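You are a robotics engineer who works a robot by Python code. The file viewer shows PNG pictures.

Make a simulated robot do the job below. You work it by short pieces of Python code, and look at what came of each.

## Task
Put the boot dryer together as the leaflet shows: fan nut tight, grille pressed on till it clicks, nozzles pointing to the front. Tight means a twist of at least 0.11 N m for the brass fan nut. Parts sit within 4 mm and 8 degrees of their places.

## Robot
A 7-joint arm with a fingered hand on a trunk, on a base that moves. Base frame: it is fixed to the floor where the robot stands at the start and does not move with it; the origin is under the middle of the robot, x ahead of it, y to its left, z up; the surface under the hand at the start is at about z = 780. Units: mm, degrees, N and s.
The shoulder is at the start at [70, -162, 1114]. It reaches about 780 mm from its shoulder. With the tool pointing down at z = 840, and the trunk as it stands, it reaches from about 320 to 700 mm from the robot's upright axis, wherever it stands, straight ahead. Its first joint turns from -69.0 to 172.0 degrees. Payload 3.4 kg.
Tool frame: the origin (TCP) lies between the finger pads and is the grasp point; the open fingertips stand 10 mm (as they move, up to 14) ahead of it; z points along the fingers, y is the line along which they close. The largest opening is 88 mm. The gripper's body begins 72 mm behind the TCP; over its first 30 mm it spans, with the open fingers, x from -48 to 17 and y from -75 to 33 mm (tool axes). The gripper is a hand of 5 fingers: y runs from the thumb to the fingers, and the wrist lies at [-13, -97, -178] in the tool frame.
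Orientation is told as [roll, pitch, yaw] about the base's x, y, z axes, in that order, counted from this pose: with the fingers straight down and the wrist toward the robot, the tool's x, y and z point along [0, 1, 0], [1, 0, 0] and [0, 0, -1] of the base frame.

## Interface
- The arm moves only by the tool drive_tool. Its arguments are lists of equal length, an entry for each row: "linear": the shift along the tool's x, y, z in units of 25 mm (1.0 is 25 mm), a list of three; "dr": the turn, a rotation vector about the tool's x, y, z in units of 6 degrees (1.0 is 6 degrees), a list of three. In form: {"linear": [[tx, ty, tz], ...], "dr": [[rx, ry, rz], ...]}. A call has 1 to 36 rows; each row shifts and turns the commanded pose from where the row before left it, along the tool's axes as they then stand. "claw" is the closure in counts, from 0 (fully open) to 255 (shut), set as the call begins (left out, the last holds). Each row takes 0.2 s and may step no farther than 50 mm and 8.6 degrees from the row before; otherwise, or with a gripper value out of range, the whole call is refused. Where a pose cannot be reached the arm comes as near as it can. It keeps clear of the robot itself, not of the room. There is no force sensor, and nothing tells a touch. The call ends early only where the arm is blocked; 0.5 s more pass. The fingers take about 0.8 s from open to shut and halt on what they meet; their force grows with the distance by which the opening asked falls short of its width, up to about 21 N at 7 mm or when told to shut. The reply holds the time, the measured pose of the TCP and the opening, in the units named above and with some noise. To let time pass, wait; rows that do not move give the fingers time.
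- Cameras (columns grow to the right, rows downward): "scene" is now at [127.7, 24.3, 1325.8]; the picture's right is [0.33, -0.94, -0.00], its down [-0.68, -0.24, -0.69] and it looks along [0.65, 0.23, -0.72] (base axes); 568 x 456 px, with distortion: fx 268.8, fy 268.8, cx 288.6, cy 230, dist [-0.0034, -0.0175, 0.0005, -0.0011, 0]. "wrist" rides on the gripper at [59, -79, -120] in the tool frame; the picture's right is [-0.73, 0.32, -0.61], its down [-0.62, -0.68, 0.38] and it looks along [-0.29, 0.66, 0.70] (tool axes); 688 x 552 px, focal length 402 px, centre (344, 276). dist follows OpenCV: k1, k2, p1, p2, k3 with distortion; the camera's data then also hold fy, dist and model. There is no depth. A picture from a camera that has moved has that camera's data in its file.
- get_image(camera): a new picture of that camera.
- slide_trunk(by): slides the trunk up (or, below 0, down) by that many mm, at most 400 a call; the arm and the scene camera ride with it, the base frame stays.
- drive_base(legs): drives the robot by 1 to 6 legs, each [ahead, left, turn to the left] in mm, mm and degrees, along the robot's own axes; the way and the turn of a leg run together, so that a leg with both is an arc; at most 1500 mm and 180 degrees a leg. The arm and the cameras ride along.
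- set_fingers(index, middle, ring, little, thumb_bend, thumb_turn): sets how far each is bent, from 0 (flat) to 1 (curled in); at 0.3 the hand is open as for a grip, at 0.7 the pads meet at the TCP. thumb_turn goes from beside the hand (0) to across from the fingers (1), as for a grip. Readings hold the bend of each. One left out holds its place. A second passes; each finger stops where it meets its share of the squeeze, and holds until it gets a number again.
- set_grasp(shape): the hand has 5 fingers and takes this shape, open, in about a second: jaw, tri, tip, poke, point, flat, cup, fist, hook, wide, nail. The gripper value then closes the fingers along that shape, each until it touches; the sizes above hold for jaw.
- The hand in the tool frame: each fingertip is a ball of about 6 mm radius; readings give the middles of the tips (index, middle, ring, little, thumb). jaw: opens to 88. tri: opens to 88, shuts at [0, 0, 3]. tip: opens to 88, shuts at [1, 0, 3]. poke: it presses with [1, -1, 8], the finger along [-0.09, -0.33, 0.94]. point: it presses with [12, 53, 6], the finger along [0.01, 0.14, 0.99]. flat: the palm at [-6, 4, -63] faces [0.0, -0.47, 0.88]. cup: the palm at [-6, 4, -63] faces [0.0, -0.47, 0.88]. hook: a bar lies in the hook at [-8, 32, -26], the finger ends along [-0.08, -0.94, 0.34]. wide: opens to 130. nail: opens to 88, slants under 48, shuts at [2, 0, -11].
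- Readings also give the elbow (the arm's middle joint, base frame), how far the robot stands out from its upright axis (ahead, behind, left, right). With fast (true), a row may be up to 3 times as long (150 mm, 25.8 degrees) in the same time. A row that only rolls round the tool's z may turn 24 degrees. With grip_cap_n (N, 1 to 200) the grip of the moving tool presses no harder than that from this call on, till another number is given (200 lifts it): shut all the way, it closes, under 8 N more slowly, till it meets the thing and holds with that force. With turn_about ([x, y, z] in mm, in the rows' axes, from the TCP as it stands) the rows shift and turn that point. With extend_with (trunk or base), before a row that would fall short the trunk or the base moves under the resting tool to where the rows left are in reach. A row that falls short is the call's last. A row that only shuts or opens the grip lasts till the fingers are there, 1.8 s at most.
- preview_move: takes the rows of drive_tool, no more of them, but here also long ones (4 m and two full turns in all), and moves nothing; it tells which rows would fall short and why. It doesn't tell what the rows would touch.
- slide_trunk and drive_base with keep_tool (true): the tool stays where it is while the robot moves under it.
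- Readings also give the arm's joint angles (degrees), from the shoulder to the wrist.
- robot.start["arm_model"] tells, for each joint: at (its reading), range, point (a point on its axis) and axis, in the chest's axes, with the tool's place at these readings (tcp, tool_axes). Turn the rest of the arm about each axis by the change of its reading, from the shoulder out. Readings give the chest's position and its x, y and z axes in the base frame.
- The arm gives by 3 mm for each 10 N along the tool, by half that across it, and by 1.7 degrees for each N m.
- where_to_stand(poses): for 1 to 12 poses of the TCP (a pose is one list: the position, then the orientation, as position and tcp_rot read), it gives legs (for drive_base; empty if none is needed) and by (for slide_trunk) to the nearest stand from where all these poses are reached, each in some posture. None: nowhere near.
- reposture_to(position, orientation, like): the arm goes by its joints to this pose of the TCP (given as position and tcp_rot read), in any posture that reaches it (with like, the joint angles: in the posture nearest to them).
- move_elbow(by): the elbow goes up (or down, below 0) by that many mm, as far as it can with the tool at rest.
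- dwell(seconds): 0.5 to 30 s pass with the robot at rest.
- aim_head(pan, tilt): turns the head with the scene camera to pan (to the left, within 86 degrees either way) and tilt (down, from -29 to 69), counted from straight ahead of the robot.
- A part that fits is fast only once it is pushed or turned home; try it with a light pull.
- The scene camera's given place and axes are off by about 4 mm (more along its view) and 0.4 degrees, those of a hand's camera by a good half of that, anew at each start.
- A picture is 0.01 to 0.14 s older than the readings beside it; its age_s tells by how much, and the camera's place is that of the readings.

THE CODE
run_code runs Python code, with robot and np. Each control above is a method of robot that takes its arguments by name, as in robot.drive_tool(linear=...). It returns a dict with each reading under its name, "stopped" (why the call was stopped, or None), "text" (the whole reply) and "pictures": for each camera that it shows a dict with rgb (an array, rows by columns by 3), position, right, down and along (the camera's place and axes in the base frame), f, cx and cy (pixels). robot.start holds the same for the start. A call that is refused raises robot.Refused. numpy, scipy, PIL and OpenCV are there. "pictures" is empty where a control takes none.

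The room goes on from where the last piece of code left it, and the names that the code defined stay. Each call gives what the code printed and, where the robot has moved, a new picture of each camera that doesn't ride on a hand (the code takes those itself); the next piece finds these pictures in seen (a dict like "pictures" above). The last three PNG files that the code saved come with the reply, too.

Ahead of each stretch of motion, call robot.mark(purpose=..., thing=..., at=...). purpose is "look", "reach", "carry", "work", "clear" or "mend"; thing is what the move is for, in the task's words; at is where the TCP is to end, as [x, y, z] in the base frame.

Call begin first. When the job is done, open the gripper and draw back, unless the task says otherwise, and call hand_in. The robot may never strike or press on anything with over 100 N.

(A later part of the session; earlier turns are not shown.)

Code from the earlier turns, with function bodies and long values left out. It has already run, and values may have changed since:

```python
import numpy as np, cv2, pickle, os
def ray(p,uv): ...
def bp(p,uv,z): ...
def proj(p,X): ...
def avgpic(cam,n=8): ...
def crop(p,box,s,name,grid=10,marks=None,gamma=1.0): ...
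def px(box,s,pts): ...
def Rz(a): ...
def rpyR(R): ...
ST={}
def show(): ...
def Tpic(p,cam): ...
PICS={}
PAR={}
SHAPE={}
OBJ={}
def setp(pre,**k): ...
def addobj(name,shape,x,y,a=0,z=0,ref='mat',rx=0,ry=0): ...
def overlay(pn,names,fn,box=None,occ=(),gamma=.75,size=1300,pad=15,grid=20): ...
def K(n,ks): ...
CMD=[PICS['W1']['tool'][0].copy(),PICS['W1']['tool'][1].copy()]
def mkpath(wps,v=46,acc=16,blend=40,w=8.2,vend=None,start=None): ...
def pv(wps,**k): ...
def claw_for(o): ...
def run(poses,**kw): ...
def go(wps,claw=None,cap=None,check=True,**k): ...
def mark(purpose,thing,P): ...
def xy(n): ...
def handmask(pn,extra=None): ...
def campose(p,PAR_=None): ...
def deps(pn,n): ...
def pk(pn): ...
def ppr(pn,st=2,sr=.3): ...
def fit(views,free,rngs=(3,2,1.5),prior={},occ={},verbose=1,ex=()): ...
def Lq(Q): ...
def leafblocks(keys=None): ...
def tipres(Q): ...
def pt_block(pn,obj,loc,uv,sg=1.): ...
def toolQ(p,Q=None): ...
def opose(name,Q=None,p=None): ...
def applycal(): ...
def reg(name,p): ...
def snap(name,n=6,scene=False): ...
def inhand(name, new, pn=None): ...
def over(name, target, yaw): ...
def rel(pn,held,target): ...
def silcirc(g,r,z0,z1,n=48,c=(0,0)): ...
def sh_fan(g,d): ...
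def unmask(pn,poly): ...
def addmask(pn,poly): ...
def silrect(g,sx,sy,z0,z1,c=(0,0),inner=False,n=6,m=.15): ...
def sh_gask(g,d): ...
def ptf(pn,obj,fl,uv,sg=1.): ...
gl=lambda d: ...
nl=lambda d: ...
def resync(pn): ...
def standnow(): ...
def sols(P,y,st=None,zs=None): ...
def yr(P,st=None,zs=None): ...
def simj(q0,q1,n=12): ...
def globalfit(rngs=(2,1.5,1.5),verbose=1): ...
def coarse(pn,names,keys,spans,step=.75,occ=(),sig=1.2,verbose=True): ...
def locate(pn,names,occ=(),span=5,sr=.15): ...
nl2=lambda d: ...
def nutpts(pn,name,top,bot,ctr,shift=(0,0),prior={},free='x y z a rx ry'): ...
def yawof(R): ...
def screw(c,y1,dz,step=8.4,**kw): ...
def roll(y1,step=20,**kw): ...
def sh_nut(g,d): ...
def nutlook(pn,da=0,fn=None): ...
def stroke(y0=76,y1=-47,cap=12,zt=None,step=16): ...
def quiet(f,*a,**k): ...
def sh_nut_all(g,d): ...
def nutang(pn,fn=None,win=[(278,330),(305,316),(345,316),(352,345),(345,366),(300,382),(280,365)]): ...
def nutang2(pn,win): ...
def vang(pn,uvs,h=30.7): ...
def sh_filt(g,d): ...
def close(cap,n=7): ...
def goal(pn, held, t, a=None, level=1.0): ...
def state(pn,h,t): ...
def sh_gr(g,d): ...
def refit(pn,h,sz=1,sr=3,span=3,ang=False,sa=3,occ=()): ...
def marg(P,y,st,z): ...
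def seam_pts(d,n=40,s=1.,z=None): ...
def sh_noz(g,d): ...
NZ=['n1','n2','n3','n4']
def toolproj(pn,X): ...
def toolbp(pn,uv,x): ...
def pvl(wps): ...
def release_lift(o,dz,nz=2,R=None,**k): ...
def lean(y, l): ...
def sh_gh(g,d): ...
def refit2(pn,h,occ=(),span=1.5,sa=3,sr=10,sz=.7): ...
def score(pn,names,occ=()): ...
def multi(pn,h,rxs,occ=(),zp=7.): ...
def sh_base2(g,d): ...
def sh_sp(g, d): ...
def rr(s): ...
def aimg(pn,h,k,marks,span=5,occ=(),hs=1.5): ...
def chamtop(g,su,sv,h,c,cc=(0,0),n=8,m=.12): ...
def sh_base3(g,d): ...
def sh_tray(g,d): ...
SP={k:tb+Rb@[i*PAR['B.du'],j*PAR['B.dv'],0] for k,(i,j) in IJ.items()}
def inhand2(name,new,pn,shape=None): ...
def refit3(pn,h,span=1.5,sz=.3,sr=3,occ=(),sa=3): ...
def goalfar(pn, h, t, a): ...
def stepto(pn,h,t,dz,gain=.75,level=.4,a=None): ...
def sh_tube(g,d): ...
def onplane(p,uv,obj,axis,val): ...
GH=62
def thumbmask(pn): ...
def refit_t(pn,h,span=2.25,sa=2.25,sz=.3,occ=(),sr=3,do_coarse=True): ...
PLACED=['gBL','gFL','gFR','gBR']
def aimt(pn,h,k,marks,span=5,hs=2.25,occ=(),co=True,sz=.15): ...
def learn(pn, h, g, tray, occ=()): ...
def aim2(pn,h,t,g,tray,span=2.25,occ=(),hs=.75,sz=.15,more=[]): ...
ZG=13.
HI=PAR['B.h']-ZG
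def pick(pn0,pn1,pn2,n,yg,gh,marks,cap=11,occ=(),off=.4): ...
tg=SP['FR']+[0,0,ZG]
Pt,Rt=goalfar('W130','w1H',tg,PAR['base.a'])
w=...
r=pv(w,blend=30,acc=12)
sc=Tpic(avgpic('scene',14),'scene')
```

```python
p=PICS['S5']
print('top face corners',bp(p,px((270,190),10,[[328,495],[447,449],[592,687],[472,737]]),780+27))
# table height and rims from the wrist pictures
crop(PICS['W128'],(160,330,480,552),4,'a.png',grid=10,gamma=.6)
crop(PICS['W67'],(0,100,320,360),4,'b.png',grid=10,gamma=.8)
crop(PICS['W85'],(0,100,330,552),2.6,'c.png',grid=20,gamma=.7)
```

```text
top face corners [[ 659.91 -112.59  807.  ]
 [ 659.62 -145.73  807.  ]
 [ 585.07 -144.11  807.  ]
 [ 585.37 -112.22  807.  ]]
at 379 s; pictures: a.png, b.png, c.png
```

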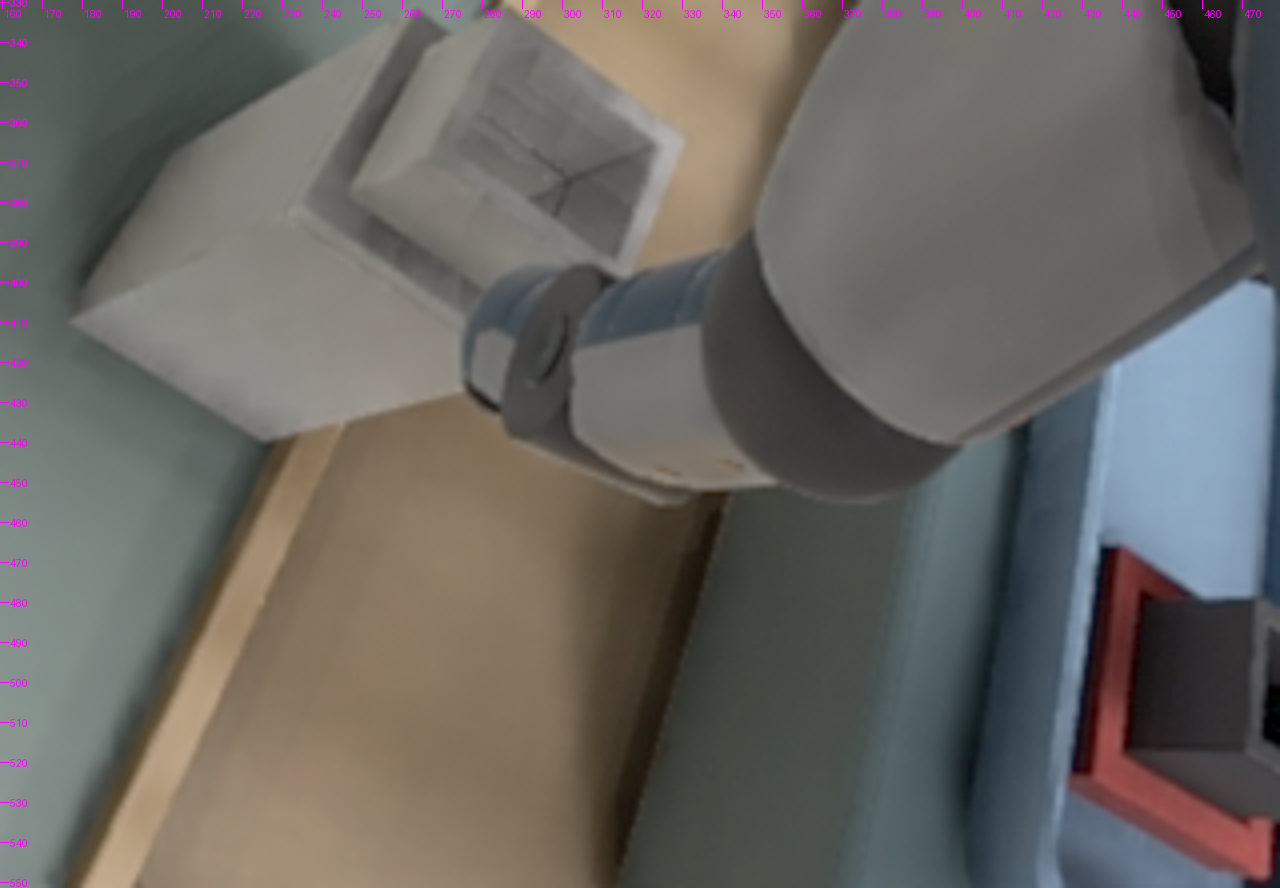

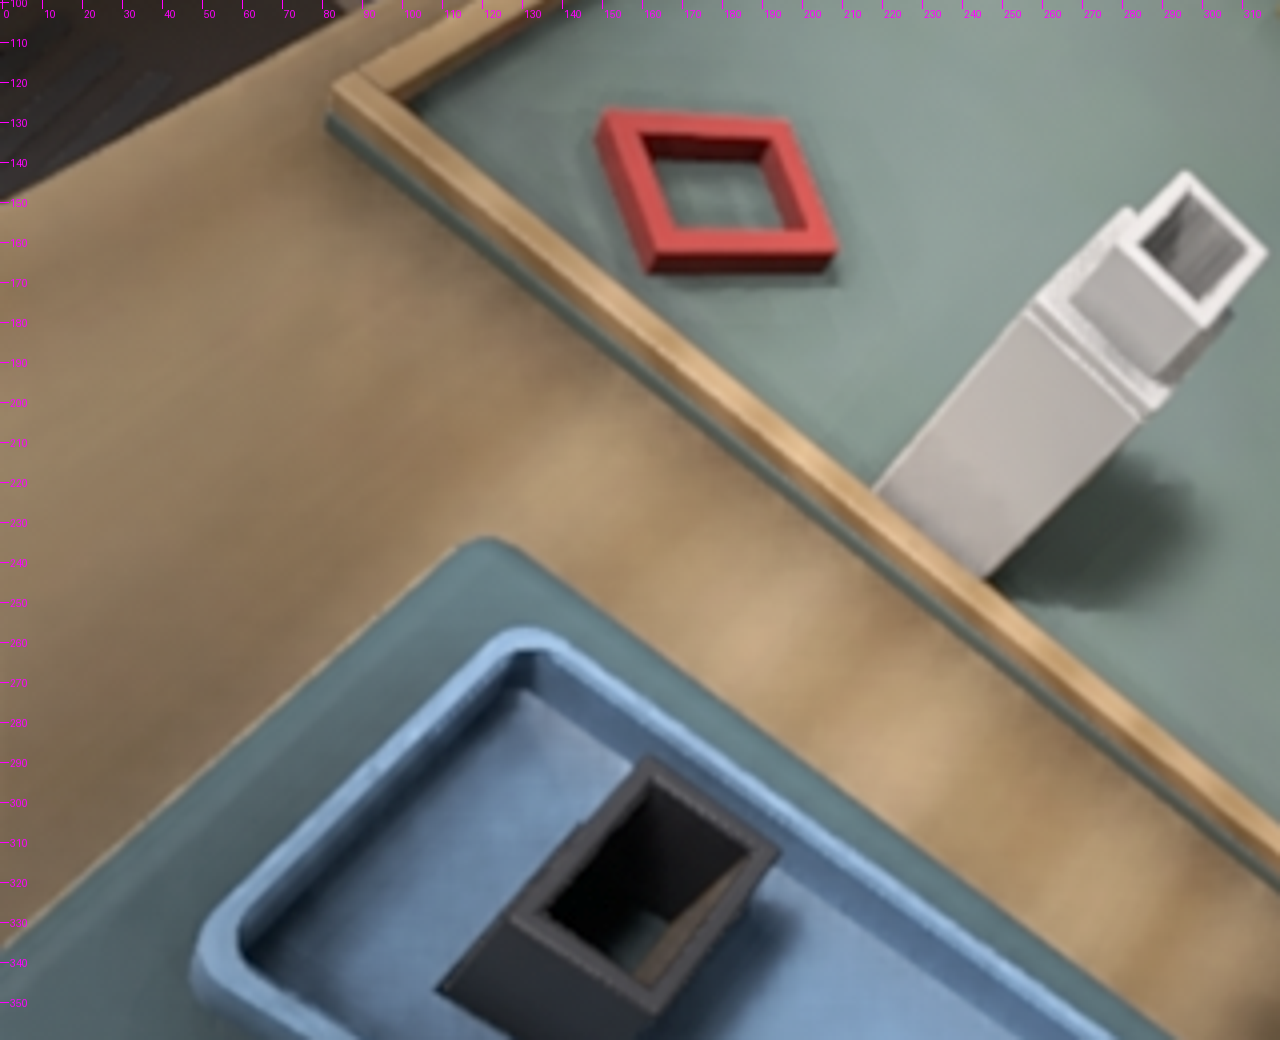

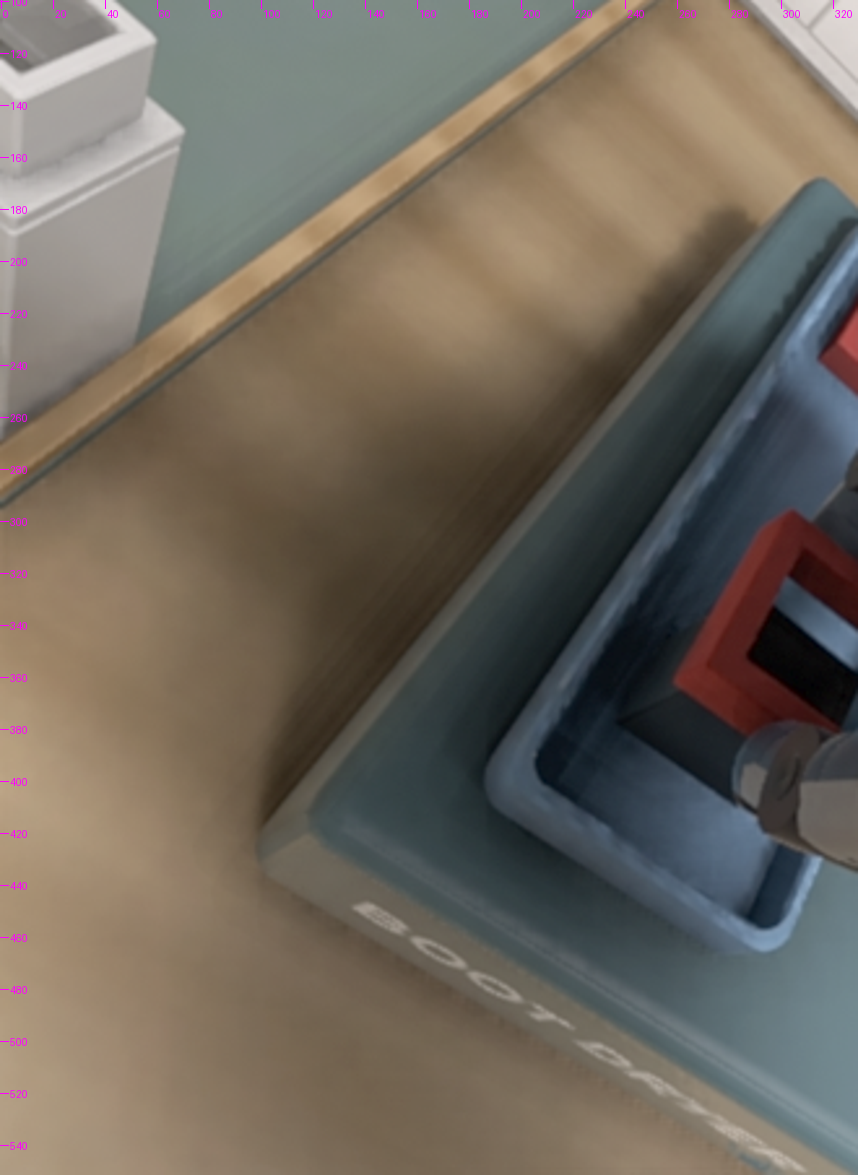

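```python
def uline(obs):
    # a line parallel to u through the given pixels: solve (v,z)
    A=[];b=[]
    for p,uv in obs:
        o=np.array(p['position']);d=ray(p,uv)
        for dd in d:
            n=np.array([dd[2],-dd[1]]);n/=np.linalg.norm(n);A.append(n);b.append(n@o[1:])
    x,res,_,_=np.linalg.lstsq(np.array(A),np.array(b),rcond=None);return x.round(1),(np.array(A)@x-b).round(1)
a=lambda q:(PICS['W128'],px((160,330),4,q));b_=lambda q:(PICS['W67'],px((0,100),4,q));c=lambda q:(PICS['W85'],px((0,100),2.6,q))
print('rim top inner',uline([a([[300,440],[92,875]]),b_([[875,492],[990,582]])]))
print('rim top outer',uline([a([[345,430],[140,880]]),b_([[860,505],[1000,615]])]))
print('tray foot',uline([b_([[860,550],[1000,657]]),c([[5,507],[300,272]])]))
print('base foot',uline([a([[730,495],[618,880]]),c([[262,835],[500,515]])]))
print('base foot @780',bp(*a([[730,495],[618,880]]),780.5),bp(*c([[262,845],[275,885],[500,1040]]),780.5))
print('base top edge',bp(*b_([[540,560],[1000,905],[440,560],[20,935]]),833))
```

```text
rim top inner (array([-101.2,  794.1]), array([-0.2,  0.2, -0.3,  0.3]))
rim top outer (array([-106.5,  794.8]), array([-0. ,  0. , -0.3,  0.3]))
tray foot (array([-106.5,  783.5]), array([-0.4,  0.4, -0.5,  0.6]))
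base foot (array([-175.1,  789.8]), array([-0. ,  0.1, -2. ,  1.9]))
base foot @780 [[ 660.38 -181.42  780.5 ]
 [ 602.75 -181.22  780.5 ]] [[ 599.92 -178.79  780.5 ]
 [ 595.6  -185.09  780.5 ]
 [ 592.62 -237.34  780.5 ]]
base top edge [[ 604.46 -177.87  833.  ]
 [ 686.89 -178.1   833.  ]
 [ 595.79 -186.91  833.  ]
 [ 596.02 -252.38  833.  ]]
at 379 s; pictures: none, as the robot has not moved
```

```python
SHAPE['Nul']=lambda g,d:g.line([0,0,0],[1,0,0],1);PAR['Nul.k']=0.
OBJ['w1P']=dict(shape='Nul',ref=None);setp('w1P',x=658,y=-128.5,z=783+13.5,a=0,rx=0,ry=0)
addobj('w1L','Wt',0,0,0,0,ref='w1P',ry=-90)
print(opose('w1L'))
fit({'S5':['w1L']},K('w1P','x y a'),rngs=(3,2,1.5))
overlay('S5',['w1L'],'a.png')
st,zs=standnow();print(zs)
cP=opose('w1L');Pk=cP[1]+cP[0]@[0,0,58];Pk[2]=807.5;print(Pk)
for al in(0,10,20):
    print(al,'pick',[round(marg(Pk+[0,0,h],lean(90,al),st,zs)) for h in(0,50,120)])
    for k,y in(('FR',-90),('FL',-90),('FL',90),('BL',90),('BL',-90)):
        o=[]
        for h in(0,45):
            Q,E,m=sols(SP[k]+[0,0,13+58+h],lean(y,al-90),st,zs)
            for br in(-1,1):
                kk=Q[:,5]*br>0
                o.append((br,int(kk.sum()),round(m[kk].max()) if kk.any() else 0,Q[kk][np.argmax(m[kk])].round().astype(int).tolist() if kk.any() and h==0 else ''))
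        print('  ',k,y,o)
```

```text
(array([[ 0.,  0., -1.],
       [ 0.,  1.,  0.],
       [ 1.,  0.,  0.]]), array([ 658. , -128.5,  796.5]))
 [w1P] x=658.05(0.6) y=-128.23(1.3) a=-1.84(1.1)
S5/w1L n132 0.20
1155.5
[ 600.08 -126.36  807.5 ]
0 pick [35, 0, 26]
   FR -90 [(-1, 0, 0, ''), (1, 0, 0, ''), (-1, 15, 11, ''), (1, 16, 11, '')]
   FL -90 [(-1, 0, 0, ''), (1, 0, 0, ''), (-1, 0, 0, ''), (1, 0, 0, '')]
   FL 90 [(-1, 0, 0, ''), (1, 0, 0, ''), (-1, 0, 0, ''), (1, 0, 0, '')]
   BL 90 [(-1, 0, 0, ''), (1, 0, 0, ''), (-1, 0, 0, ''), (1, 0, 0, '')]
   BL -90 [(-1, 0, 0, ''), (1, 0, 0, ''), (-1, 0, 0, ''), (1, 0, 0, '')]
10 pick [0, 24, 19]
   FR -90 [(-1, 7, 13, [67, 101, -129, 104, -40, -68, -124]), (1, 10, 13, [67, 101, -129, 104, 140, 68, 56]), (-1, 16, 22, ''), (1, 18, 22, '')]
   FL -90 [(-1, 0, 0, ''), (1, 0, 0, ''), (-1, 0, 0, ''), (1, 0, 0, '')]
   FL 90 [(-1, 0, 0, ''), (1, 0, 0, ''), (-1, 0, 0, ''), (1, 0, 0, '')]
   BL 90 [(-1, 0, 0, ''), (1, 0, 0, ''), (-1, 0, 0, ''), (1, 0, 0, '')]
   BL -90 [(-1, 0, 0, ''), (1, 0, 0, ''), (-1, 0, 0, ''), (1, 0, 0, '')]
20 pick [25, 19, 14]
   FR -90 [(-1, 16, 24, [68, 107, -123, 109, -32, -57, -140]), (1, 15, 16, [78, 109, -129, 109, 148, 55, 36]), (-1, 17, 27, ''), (1, 11, 12, '')]
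   FL -90 [(-1, 0, 0, ''), (1, 0, 0, ''), (-1, 0, 0, ''), (1, 0, 0, '')]
   FL 90 [(-1, 0, 0, ''), (1, 0, 0, ''), (-1, 0, 0, ''), (1, 0, 0, '')]
   BL 90 [(-1, 0, 0, ''), (1, 0, 0, ''), (-1, 0, 0, ''), (1, 0, 0, '')]
   BL -90 [(-1, 0, 0, ''), (1, 0, 0, ''), (-1, 0, 0, ''), (1, 0, 0, '')]
at 379 s; pictures: a.png
```

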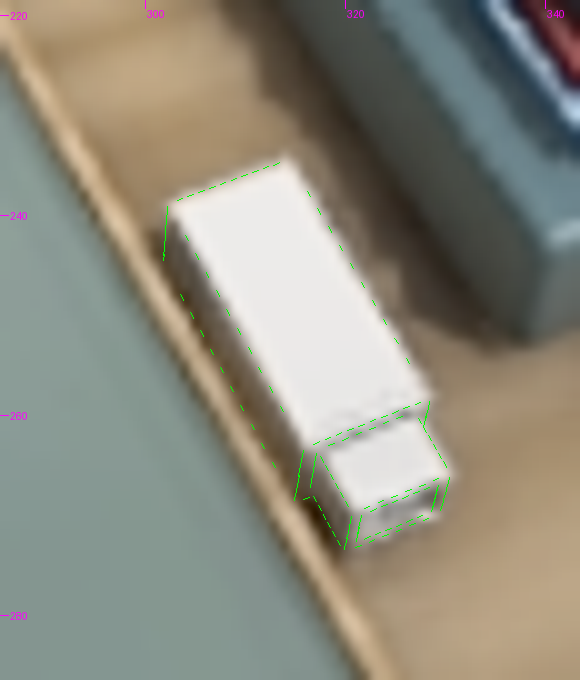

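```python
s=Tpic(avgpic('scene',6),'scene');crop(s,(0,0,568,456),2.4,'a.png',grid=40)
crop(PICS['W131'],(0,0,688,552),1.8,'b.png',grid=40,gamma=.8)
print([ (k,PAR[k]) for k in K('w1P','x y z a rx ry')+K('w1L','x y z a rx ry')], OBJ['w1P'],OBJ['w1L'])
```

```text
[('w1P.x', 658.0495987780901), ('w1P.y', -128.227937805168), ('w1P.z', 796.5), ('w1P.a', -1.8423409846752374), ('w1P.rx', 0.0), ('w1P.ry', 0.0), ('w1L.x', 0.0), ('w1L.y', 0.0), ('w1L.z', 0.0), ('w1L.a', 0.0), ('w1L.rx', 0.0), ('w1L.ry', -90.0)] {'shape': 'Nul', 'ref': None} {'shape': 'Wt', 'ref': 'w1P'}
at 379 s; pictures: a.png, b.png
```

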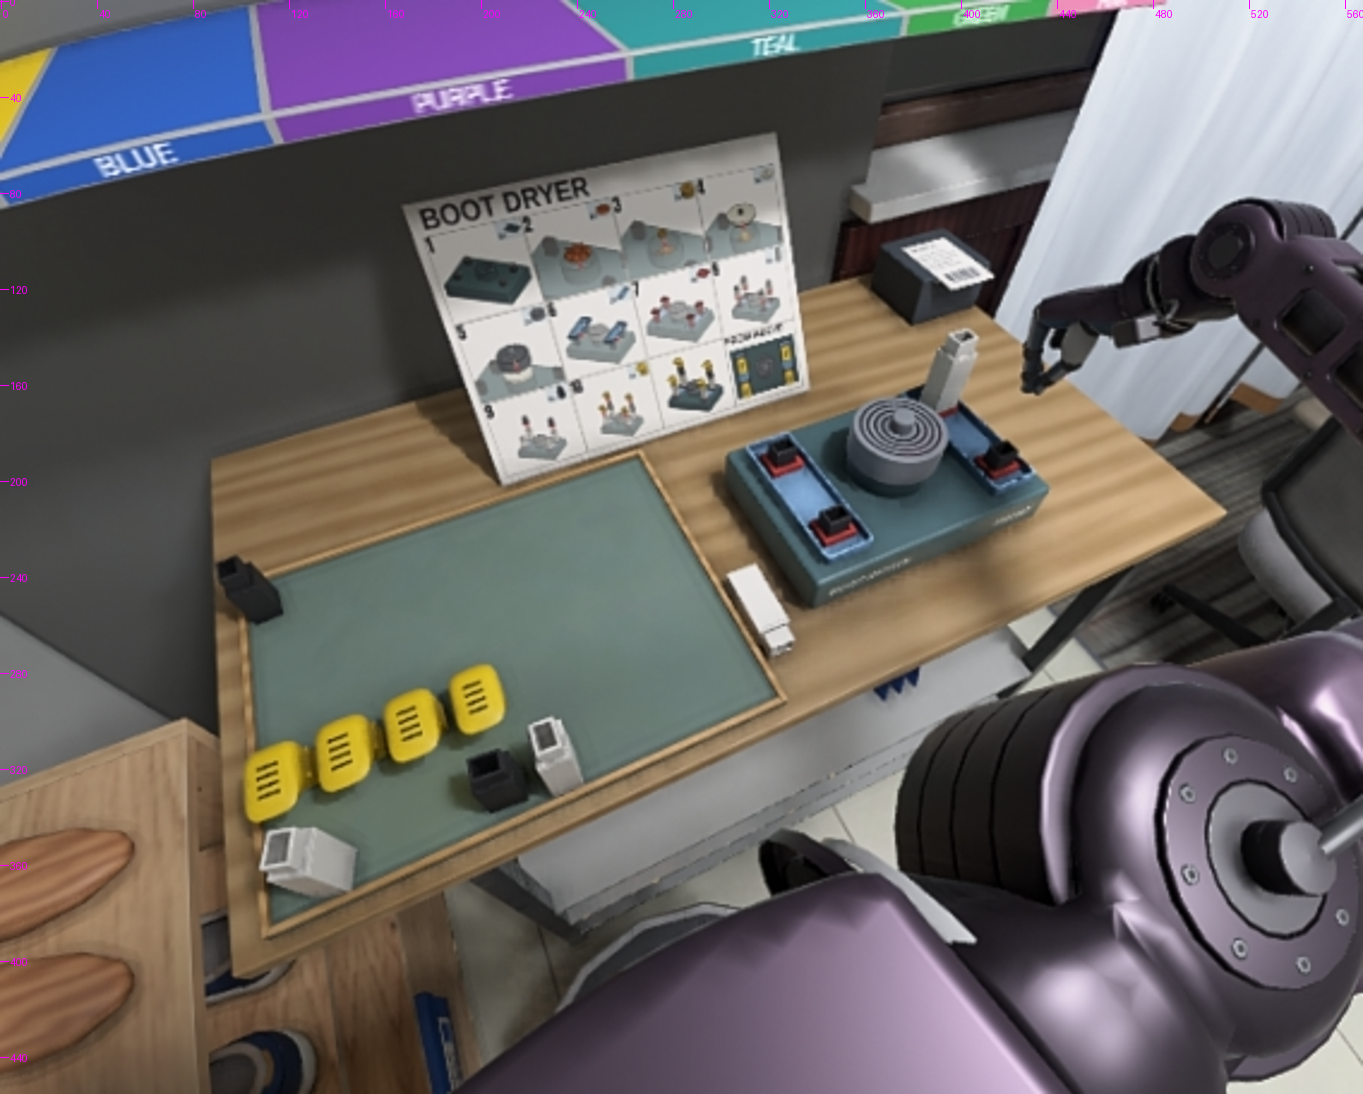

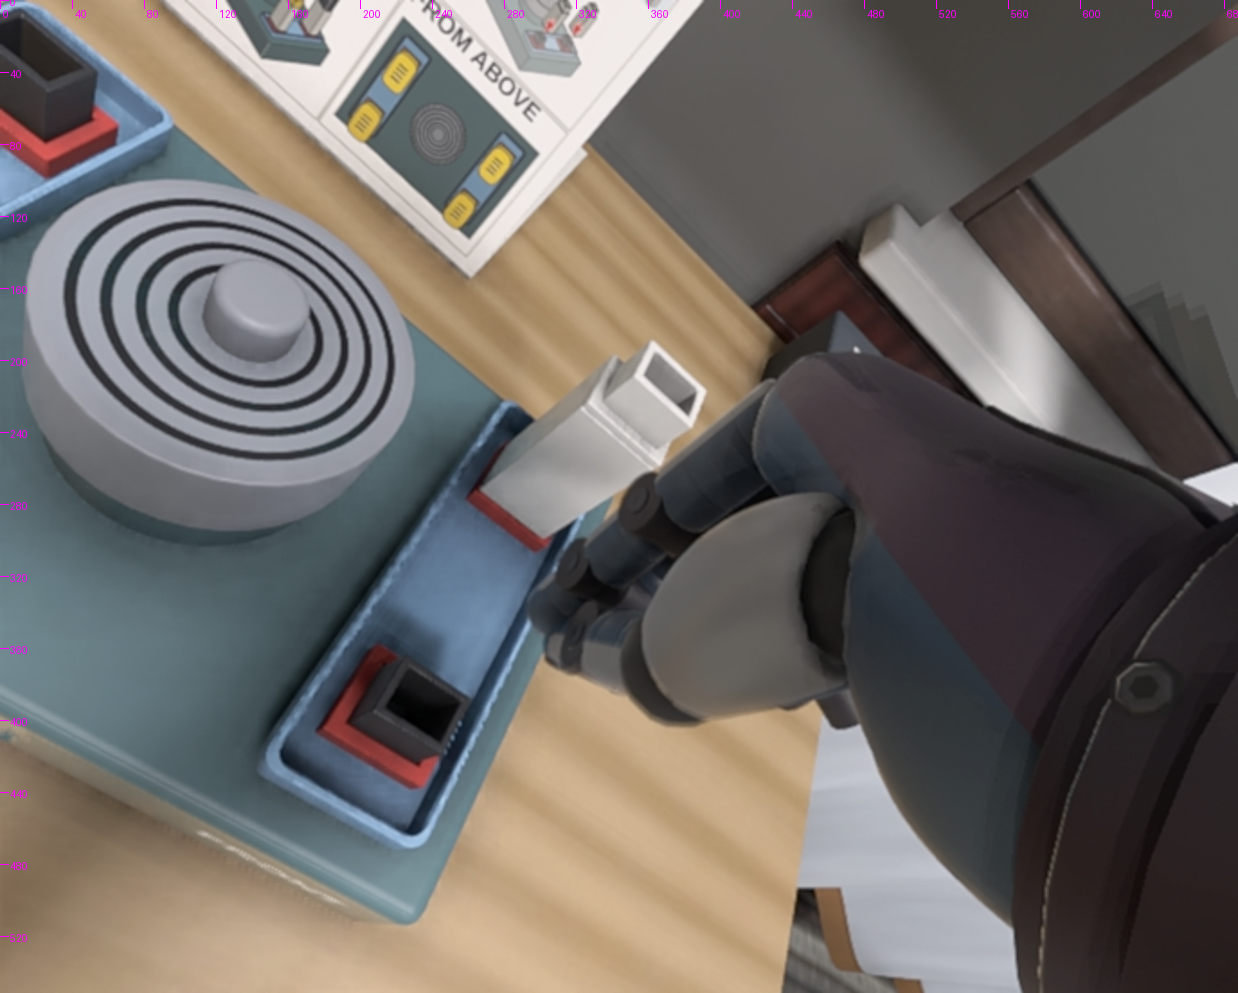

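```python
resync('W131');print(CMD[0])
print(SP, ZG)
for L in (10,15,20):
    Pg=np.array([600,-126.4,806.]);Rg=lean(88.2,L)
    Q,E,m=sols(Pg,Rg);k=Q[:,5]<0
    print(L,'pick',len(Q),k.sum(), (Q[k][m[k].argmax()].round(),m[k].max().round(),E[k][m[k].argmax()].round()) if k.any() else None)
    for z in (907,970):
        Pf=np.array([SP['FR'][0]-6,SP['FR'][1],z]);Rf=lean(-90,-90+L)
        Q,E,m=sols(Pf,Rf)
        for br in (1,-1):
            k=Q[:,5]*br>0
            print('   place',z,br,k.sum(),(Q[k][m[k].argmax()].round(),m[k].max().round(),E[k][m[k].argmax()].round()) if k.any() else None)
r=pvl([((680,-300,960),30),((640,-150,930),lean(80,10)),((600,-126.4,850),lean(88,15)),((600,-126.4,806),lean(88,15))]);print(r['text'])
```

```text
[ 642.3  -429.65  955.64]
{'FL': array([ 642.55, -221.77,  835.66]), 'BL': array([ 746.15, -221.89,  835.66]), 'FR': array([ 642.32, -431.28,  835.66]), 'BR': array([ 745.93, -431.39,  835.66])} 13.0
10 pick 0 0 None
   place 907 1 11 (array([  67.,  102., -130.,  105.,  140.,   68.,   57.]), np.float64(13.0), array([ 336., -356., 1157.]))
   place 907 -1 8 (array([  67.,  102., -130.,  105.,  -40.,  -68., -123.]), np.float64(13.0), array([ 336., -356., 1157.]))
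   place 970 1 17 (array([  71.,  115., -119.,  114.,  143.,   58.,   43.]), np.float64(21.0), array([ 277., -352., 1177.]))
   place 970 -1 16 (array([  79.,  117., -123.,  114.,  -37.,  -55., -142.]), np.float64(24.0), array([ 264., -350., 1163.]))
15 pick 2 1 (array([  9.,  92., -52., 118., 115., -22., -86.]), np.float64(26.0), array([ 402., -346., 1148.]))
   place 907 1 18 (array([  73.,  106., -130.,  107.,  143.,   62.,   47.]), np.float64(17.0), array([ 316., -356., 1158.]))
   place 907 -1 15 (array([  73.,  106., -130.,  107.,  -37.,  -62., -133.]), np.float64(17.0), array([ 316., -356., 1158.]))
   place 970 1 15 (array([ 42., 113., -99., 116., 148.,  61.,  49.]), np.float64(16.0), array([ 316., -349., 1222.]))
   place 970 -1 17 (array([  70.,  116., -115.,  116.,  -31.,  -54., -145.]), np.float64(27.0), array([ 271., -350., 1185.]))
20 pick 4 2 (array([ 40.,  93., -84., 120., 111., -16., -88.]), np.float64(24.0), array([ 394., -348., 1149.]))
   place 907 1 15 (array([  78.,  110., -129.,  109.,  148.,   55.,   36.]), np.float64(16.0), array([ 297., -355., 1157.]))
   place 907 -1 15 (array([  68.,  108., -123.,  109.,  -32.,  -58., -139.]), np.float64(23.0), array([ 312., -356., 1168.]))
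   place 970 1 11 (array([ 14., 115., -80., 117., 153.,  62.,  57.]), np.float64(11.0), array([ 360., -336., 1260.]))
   place 970 -1 17 (array([  51.,  115., -102.,  117.,  -26.,  -54., -143.]), np.float64(27.0), array([ 295., -348., 1219.]))
every row is in reach
every row is in reach
fingertips at the last pose, as now bent (base frame): [[607.0, 17.0, 800.0], [621.0, 18.0, 804.0], [620.0, 14.0, 861.0], [629.0, 14.0, 869.0], [613.0, 14.0, 803.0]]
at 379 s; pictures: scene
```

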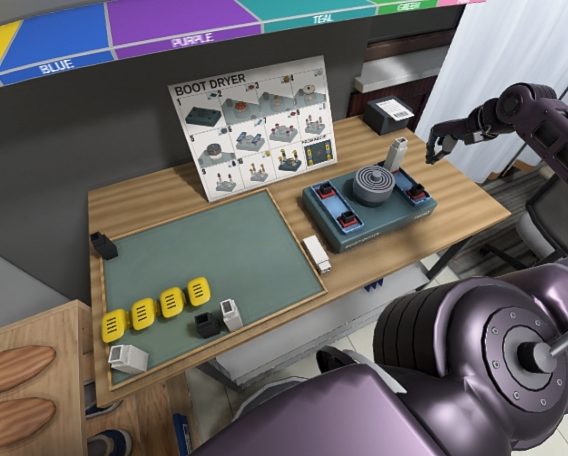

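```python
Rg=lean(88.2,15);Pg=np.array([600,-126.4,806.1])
wp=[((665,-300,965),35),((612,-140,915),lean(85,13)),(Pg+[0,0,30],Rg)]
r=pv(wp)
if 'every row' in r['text']:
    mark('mend','white tube',Pg)
    go(wp,claw=claw_for(42),cap=200,vend=9);snap('W132');show()
    overlay('W132',['w1L','base','tAS','gFL'],'a.png',box=(0,0,688,552))
```

```text
15 rows: every row is in reach
fingertips at the last pose, as now bent (base frame): [[607.0, 17.0, 830.0], [620.0, 19.0, 834.0], [620.0, 14.0, 892.0], [628.0, 14.0, 899.0], [613.0, 14.0, 833.0]]
W132 t 382.4 tcp [ 600.35 -127.26  836.14] rpy [-15.26   0.07  88.03] err [ 0.35 -0.86  0.04] [-0.08 -0.25 -0.17] readerr [ 0.5  0.2 -0.7] open 42.0 q [96.9, 96.7, -128.6, 122.3, 103.7, -32.3, -74.8]
t 382.4 posT [ 600.5 -126.2  835.4] rpyT [-15.2   0.2  88. ] open 42.0 
 q [96.9, 96.7, -128.6, 122.3, 103.7, -32.3, -74.8] elbT [ 369.18 -350.7  1135.8 ] chestT [ 223.71   97.61 1153.2 ] hd 11.299999999999999
at 382 s; pictures: scene, a.png
```

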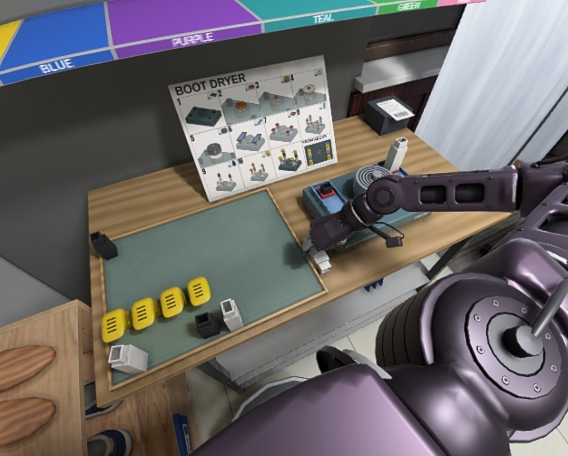

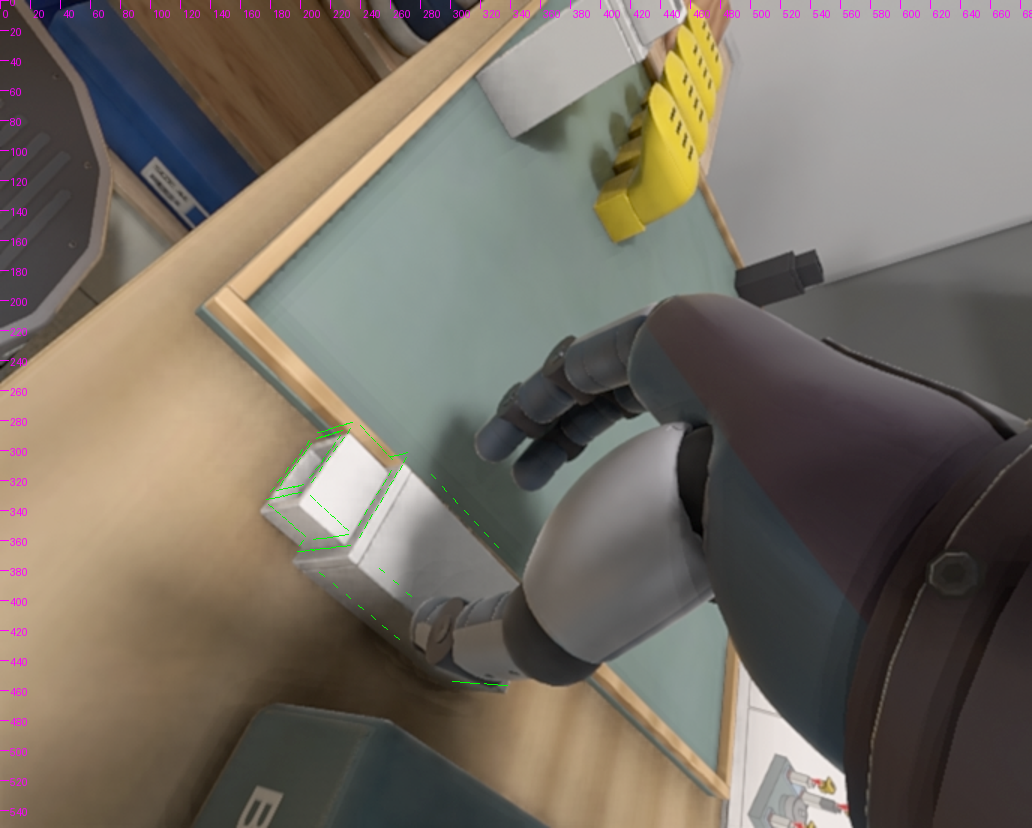

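```python
pn='W132'
old={k:PAR[k] for k in K('w1P','x y z a')}
coarse(pn,['w1L'],K('w1P','x y z a'),[4,6,3,3],step=[.75,.75,.75,1.5])
fit({pn:['w1L']},K('w1P','x y z a'),rngs=(3,2,1.5),prior={'w1P.z':(796.5,2)})
overlay(pn,['w1L'],'a.png',box=(120,180,380,480))
overlay(pn,['base','w2','n1','k2'],'b.png',box=(0,0,688,552))
```

```text
coarse W132 [ 1.25 -0.75 -2.25  1.5 ] 5.01
 [w1P] x=660.15 y=-129.20(0.3) z=792.99(0.3) a=-1.03
W132/w1L n107 0.46
at 382 s; pictures: a.png, b.png
```

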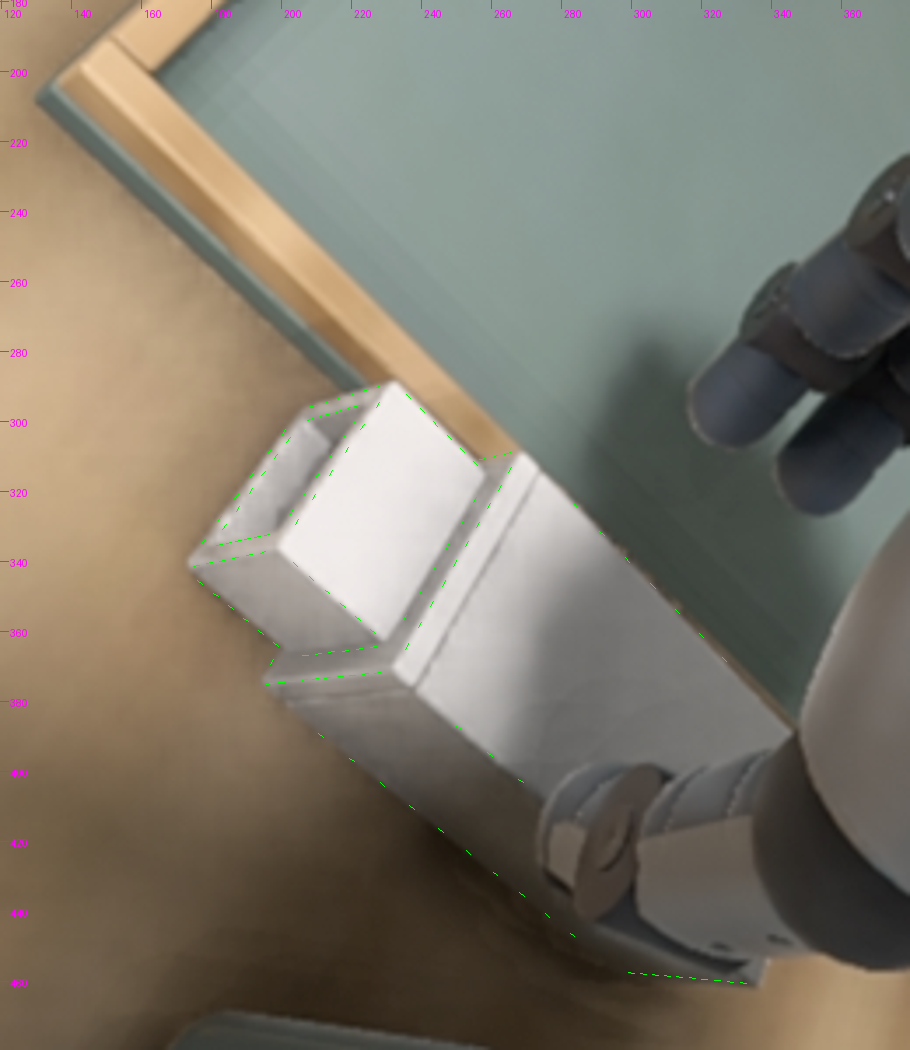

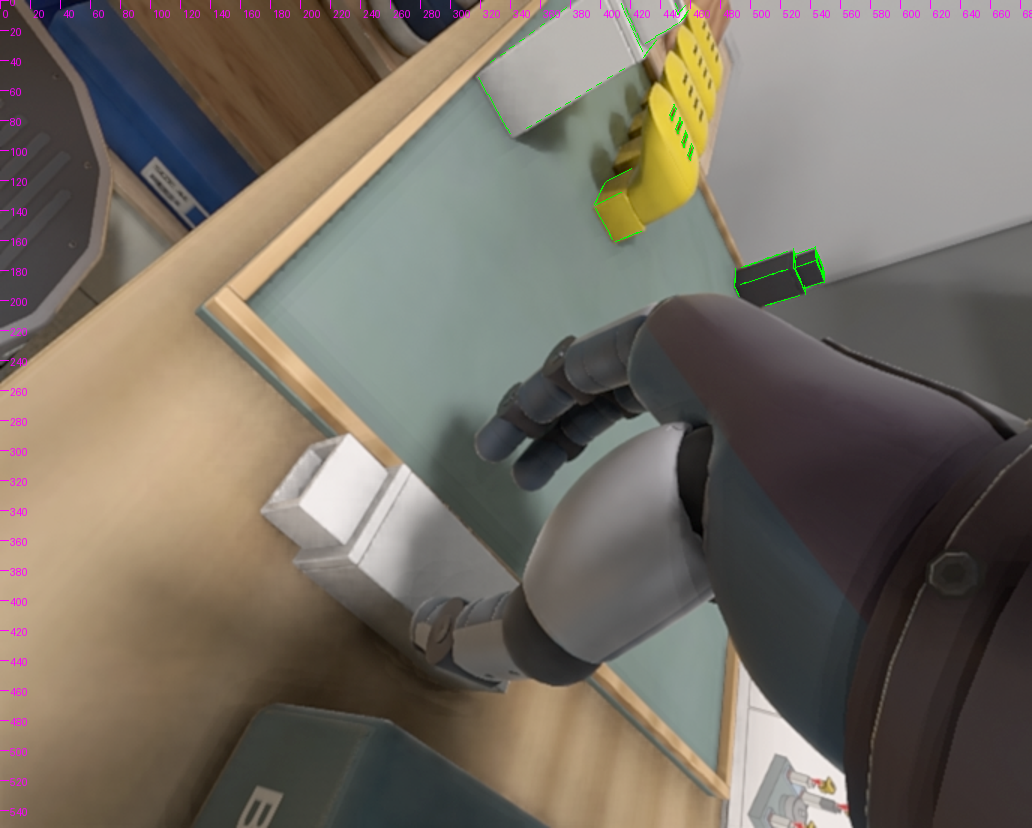

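```python
locate(pn,['w2','n1','k2'],span=2,sr=.15)
box=(120,175,200,245);crop(PICS[pn],box,14,'a.png',grid=5,gamma=.9)
crop(PICS[pn],(420,480,510,552),13,'b.png',grid=5,gamma=.9)
crop(PICS[pn],(160,270,300,400),8,'c.png',grid=10,gamma=1.2)
print({k:round(v,2) for k,v in PAR.items() if k.startswith(('Wt.','B.','base.'))})
```

```text
coarse W132 [-0.5  -0.5   0.25] 5.44
 [W132] tx=-0.35 ty=1.32(0.5) tz=-0.30(0.5) rx=0.00 ry=-0.07 rz=-0.01
W132/w2 n67 0.29 | W132/n1 n69 0.24 | W132/k2 n121 0.30
  tool-cmd [ 0.14  0.45 -0.13] rpy [-15.33   0.07  88.02]
{'B.su': 19.46, 'B.sv': 25.32, 'B.h': 32.97, 'B.du': 51.8, 'B.dv': 104.75, 'B.t': 2.68, 'B.ro': 43.89, 'B.ri': 39.63, 'B.hw': 35.4, 'base.x': 694.24, 'base.y': -326.58, 'base.z': 835.66, 'base.a': -0.06, 'base.rx': 0.0, 'base.ry': 0.0, 'Wt.su': 27.05, 'Wt.sv': 33.05, 'Wt.h': 74.0, 'Wt.pu': 19.6, 'Wt.pv': 25.5, 'Wt.hp': 17.8, 'Wt.t': 2.8, 'B.z0': 3.0, 'B.c': 0}
at 382 s; pictures: a.png, b.png, c.png
```

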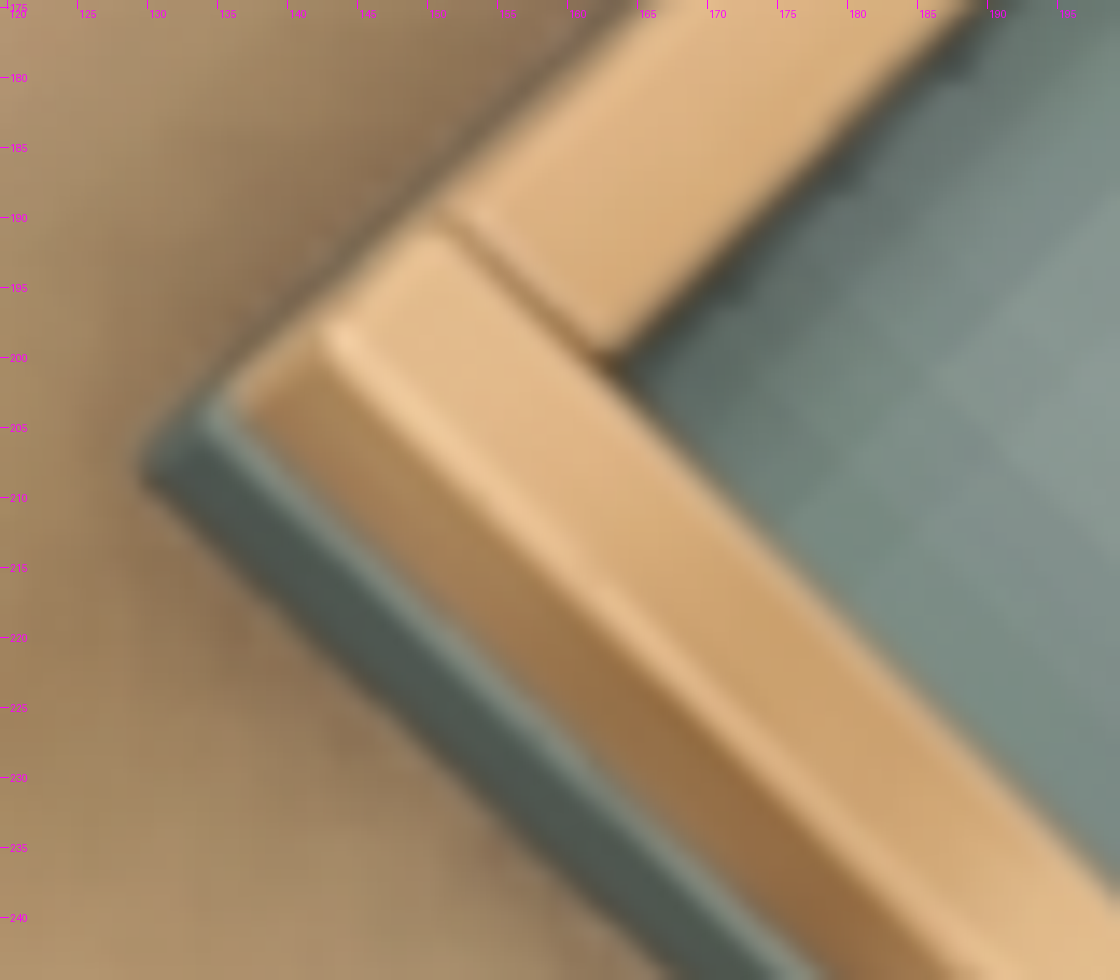

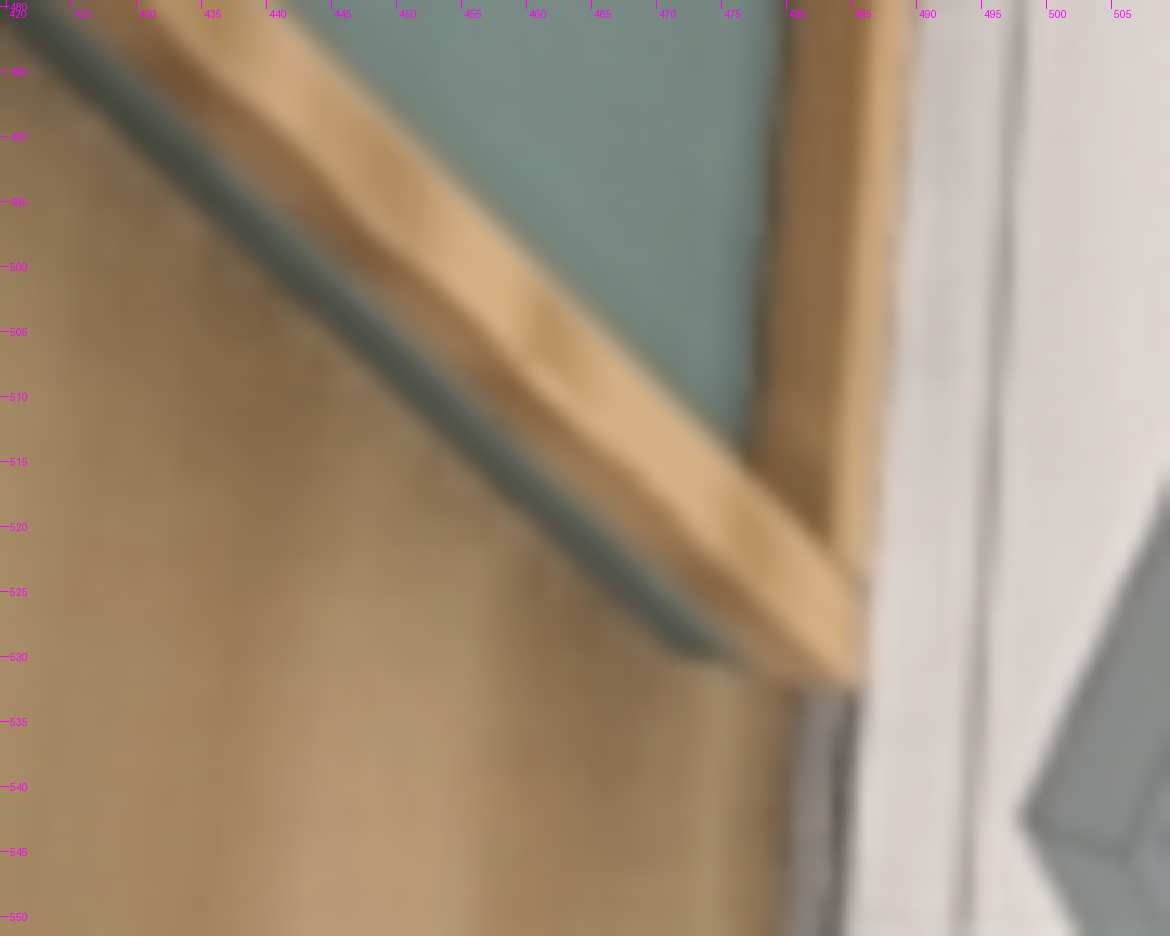

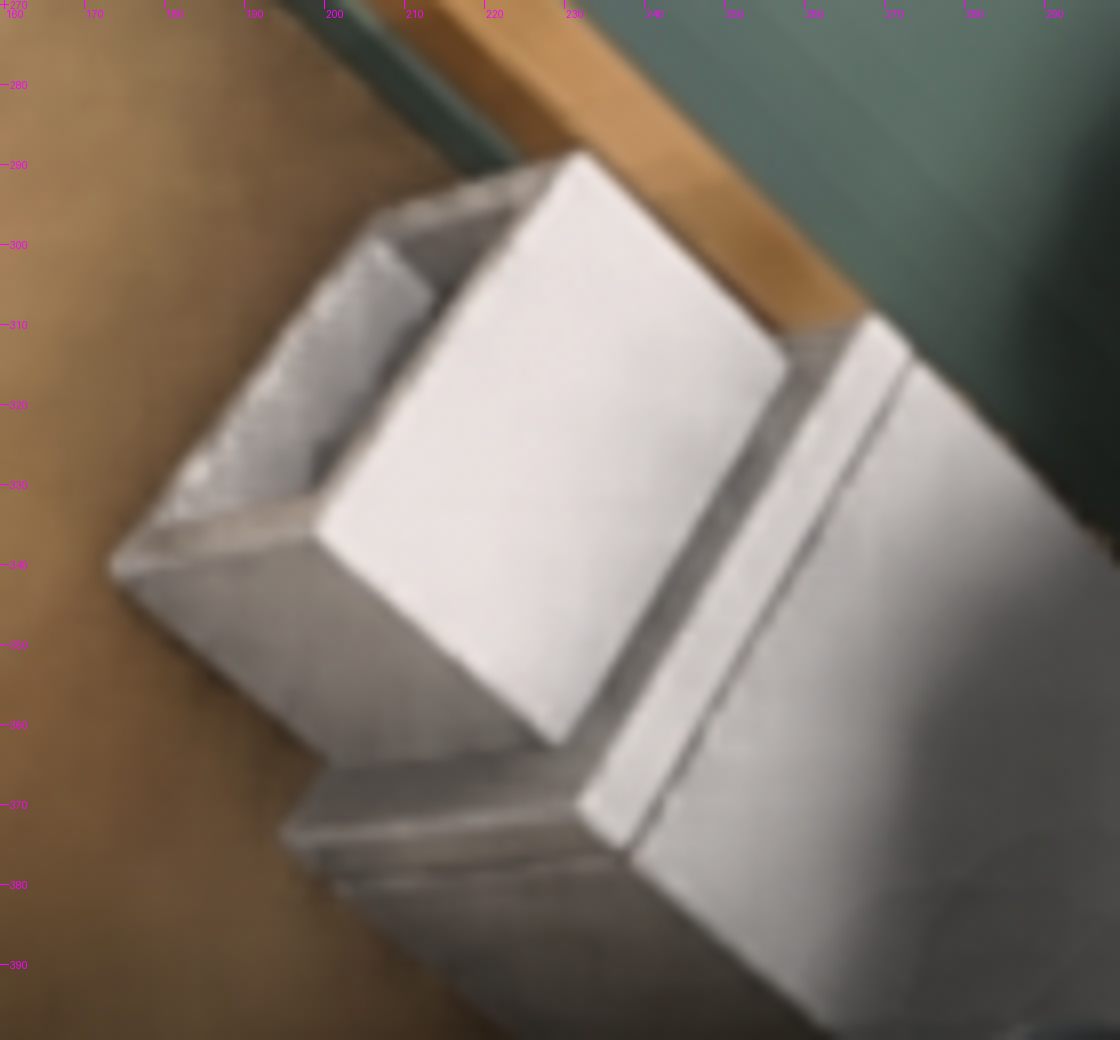

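```python
p=PICS[pn];o=np.array(p['position'])
def atv(uv,v):
    d=ray(p,uv)[0];return o+d*(v-o[1])/d[1]
A=px(box,14,[(140,475),(212,418),(338,338),(605,360),(440,215),(680,980),(812,980),(965,980),(1120,905)])
g=bp(p,A[1],PAR['mat.z']);g2=bp(p,A[6],PAR['mat.z']);print('green top corner',g,g2)
print('table',atv(A[0],g[1]),atv(A[5],g2[1]));print('rim top',atv(A[2],g[1]),atv(A[7],g2[1]))
zt=atv(A[7],g2[1])[2];print('inner',bp(p,A[3],zt),bp(p,A[8],zt))
B=px((420,480,510,552),13,[(690,658),(740,665),(858,685)]);gb=bp(p,B[1],PAR['mat.z']);print(gb,atv(B[0],gb[1]),atv(B[2],gb[1]))
fit({pn:['w1L']},K('w1P','x y z a'),rngs=(3,2,1.5),prior={'w1P.z':(793.5,2)})
C=px((160,270,300,400),8,[(580,805),(872,315),(282,833),(318,530),(582,152),(110,570),(372,220)])
R,t=opose('w1L');X=np.array([[13.5,-16.5,74],[13.5,16.5,74],[-13.5,-16.5,74],[9.8,-12.75,91.8],[9.8,12.75,91.8],[-9.8,-12.75,91.8],[-9.8,12.75,91.8]])@R.T+t
print(X);print(proj(p,X)-C)
```

```text
green top corner [ 521.06 -106.46  786.64] [ 543.63 -106.19  786.64]
table [ 521.29 -106.46  781.83] [ 541.86 -106.19  781.52]
rim top [ 521.1  -106.46  793.97] [ 545.63 -106.19  792.43]
inner [526.48 -99.6  792.43] [ 547.76 -100.34  792.43]
[ 874.14 -106.55  786.64] [ 874.54 -106.55  783.19] [ 873.93 -106.55  794.33]
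 [w1P] x=659.77 y=-128.57 z=793.56(0.3) a=-1.26
W132/w1L n112 0.41
[[ 585.42 -143.44  807.06]
 [ 586.15 -110.45  807.06]
 [ 585.42 -143.44  780.06]
 [ 567.71 -139.3   803.36]
 [ 568.27 -113.81  803.36]
 [ 567.71 -139.3   783.76]
 [ 568.27 -113.81  783.76]]
[[-0.07  1.49]
 [ 0.5  -0.49]
 [-1.64  1.83]
 [-0.07  0.78]
 [ 0.28  0.1 ]
 [-1.34  1.19]
 [-0.38 -0.41]]
at 382 s; pictures: none, as the robot has not moved
```

```python
setp('w1P',z=794.1);fit({pn:['w1L']},K('w1P','x y a'),rngs=(2,1.5))
resync(pn)
a=PAR['w1P.a'];Rg=lean(90+a,14);Pg=np.array([PAR['w1P.x'],PAR['w1P.y'],0])+Rz(a)@[-56,-.4,805.6]
print(ST['fingertips'],Pg);print(Pg+np.array(ST['fingertips'])@Rg.T)
go([(Pg+[0,0,14],Rg),(Pg+[0,0,1.5],Rg)],v=12,acc=8,vend=4,blend=5)
snap('W133');pn='W133';thumbmask(pn);handmask(pn);locate(pn,['w1L','w2','n1','k2'],span=2.25)
P,R=PICS[pn]['tool'];print(P-Pg);print(P+PICS[pn]['tips']@R.T)
overlay(pn,['w1L'],'a.png',box=(130,170,430,480))
```

```text
[w1P] x=659.56 y=-128.72 a=-1.17
W132/w1L n104 0.30
[[6.5, 27.1, 4.6], [-7.5, 28.0, 2.3], [-21.0, -6.1, -46.6], [-31.1, -6.7, -51.2], [0.1, -28.0, 2.0]] [ 603.57 -127.98  805.6 ]
[[ 598.92 -100.78  799.56]
 [ 611.97 -100.15  805.18]
 [ 612.54 -134.27  855.9 ]
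 [ 621.22 -135.04  862.8 ]
 [ 603.38 -155.98  803.64]]
W133 t 383.8 tcp [ 604.43 -129.31  806.72] rpy [-14.11  -0.01  88.53] err [ 0.86 -1.33 -0.38] [ 0.01 -0.11 -0.3 ] readerr [ 1.58 -1.18 -1.5 ] open 42.0 q [94.1, 91.6, -132.6, 117.0, 111.0, -26.5, -83.0]
coarse W133 [0.75 1.5  0.  ] 5.21
 [W133] tx=-0.20 ty=0.80 tz=0.14 rx=-0.05 ry=-0.18 rz=0.03
W133/w1L n101 0.33 | W133/w2 n25 0.17 | W133/n1 n70 0.26 | W133/k2 n132 0.28
  tool-cmd [ 0.96 -0.58 -0.03] rpy [-14.3    0.03  88.56]
[ 0.96 -0.58  1.47]
[[ 600.04 -101.35  800.99]
 [ 613.06 -100.77  806.68]
 [ 613.21 -134.86  857.42]
 [ 621.84 -135.67  864.37]
 [ 604.21 -156.57  805.12]]
at 384 s; pictures: scene, a.png
```

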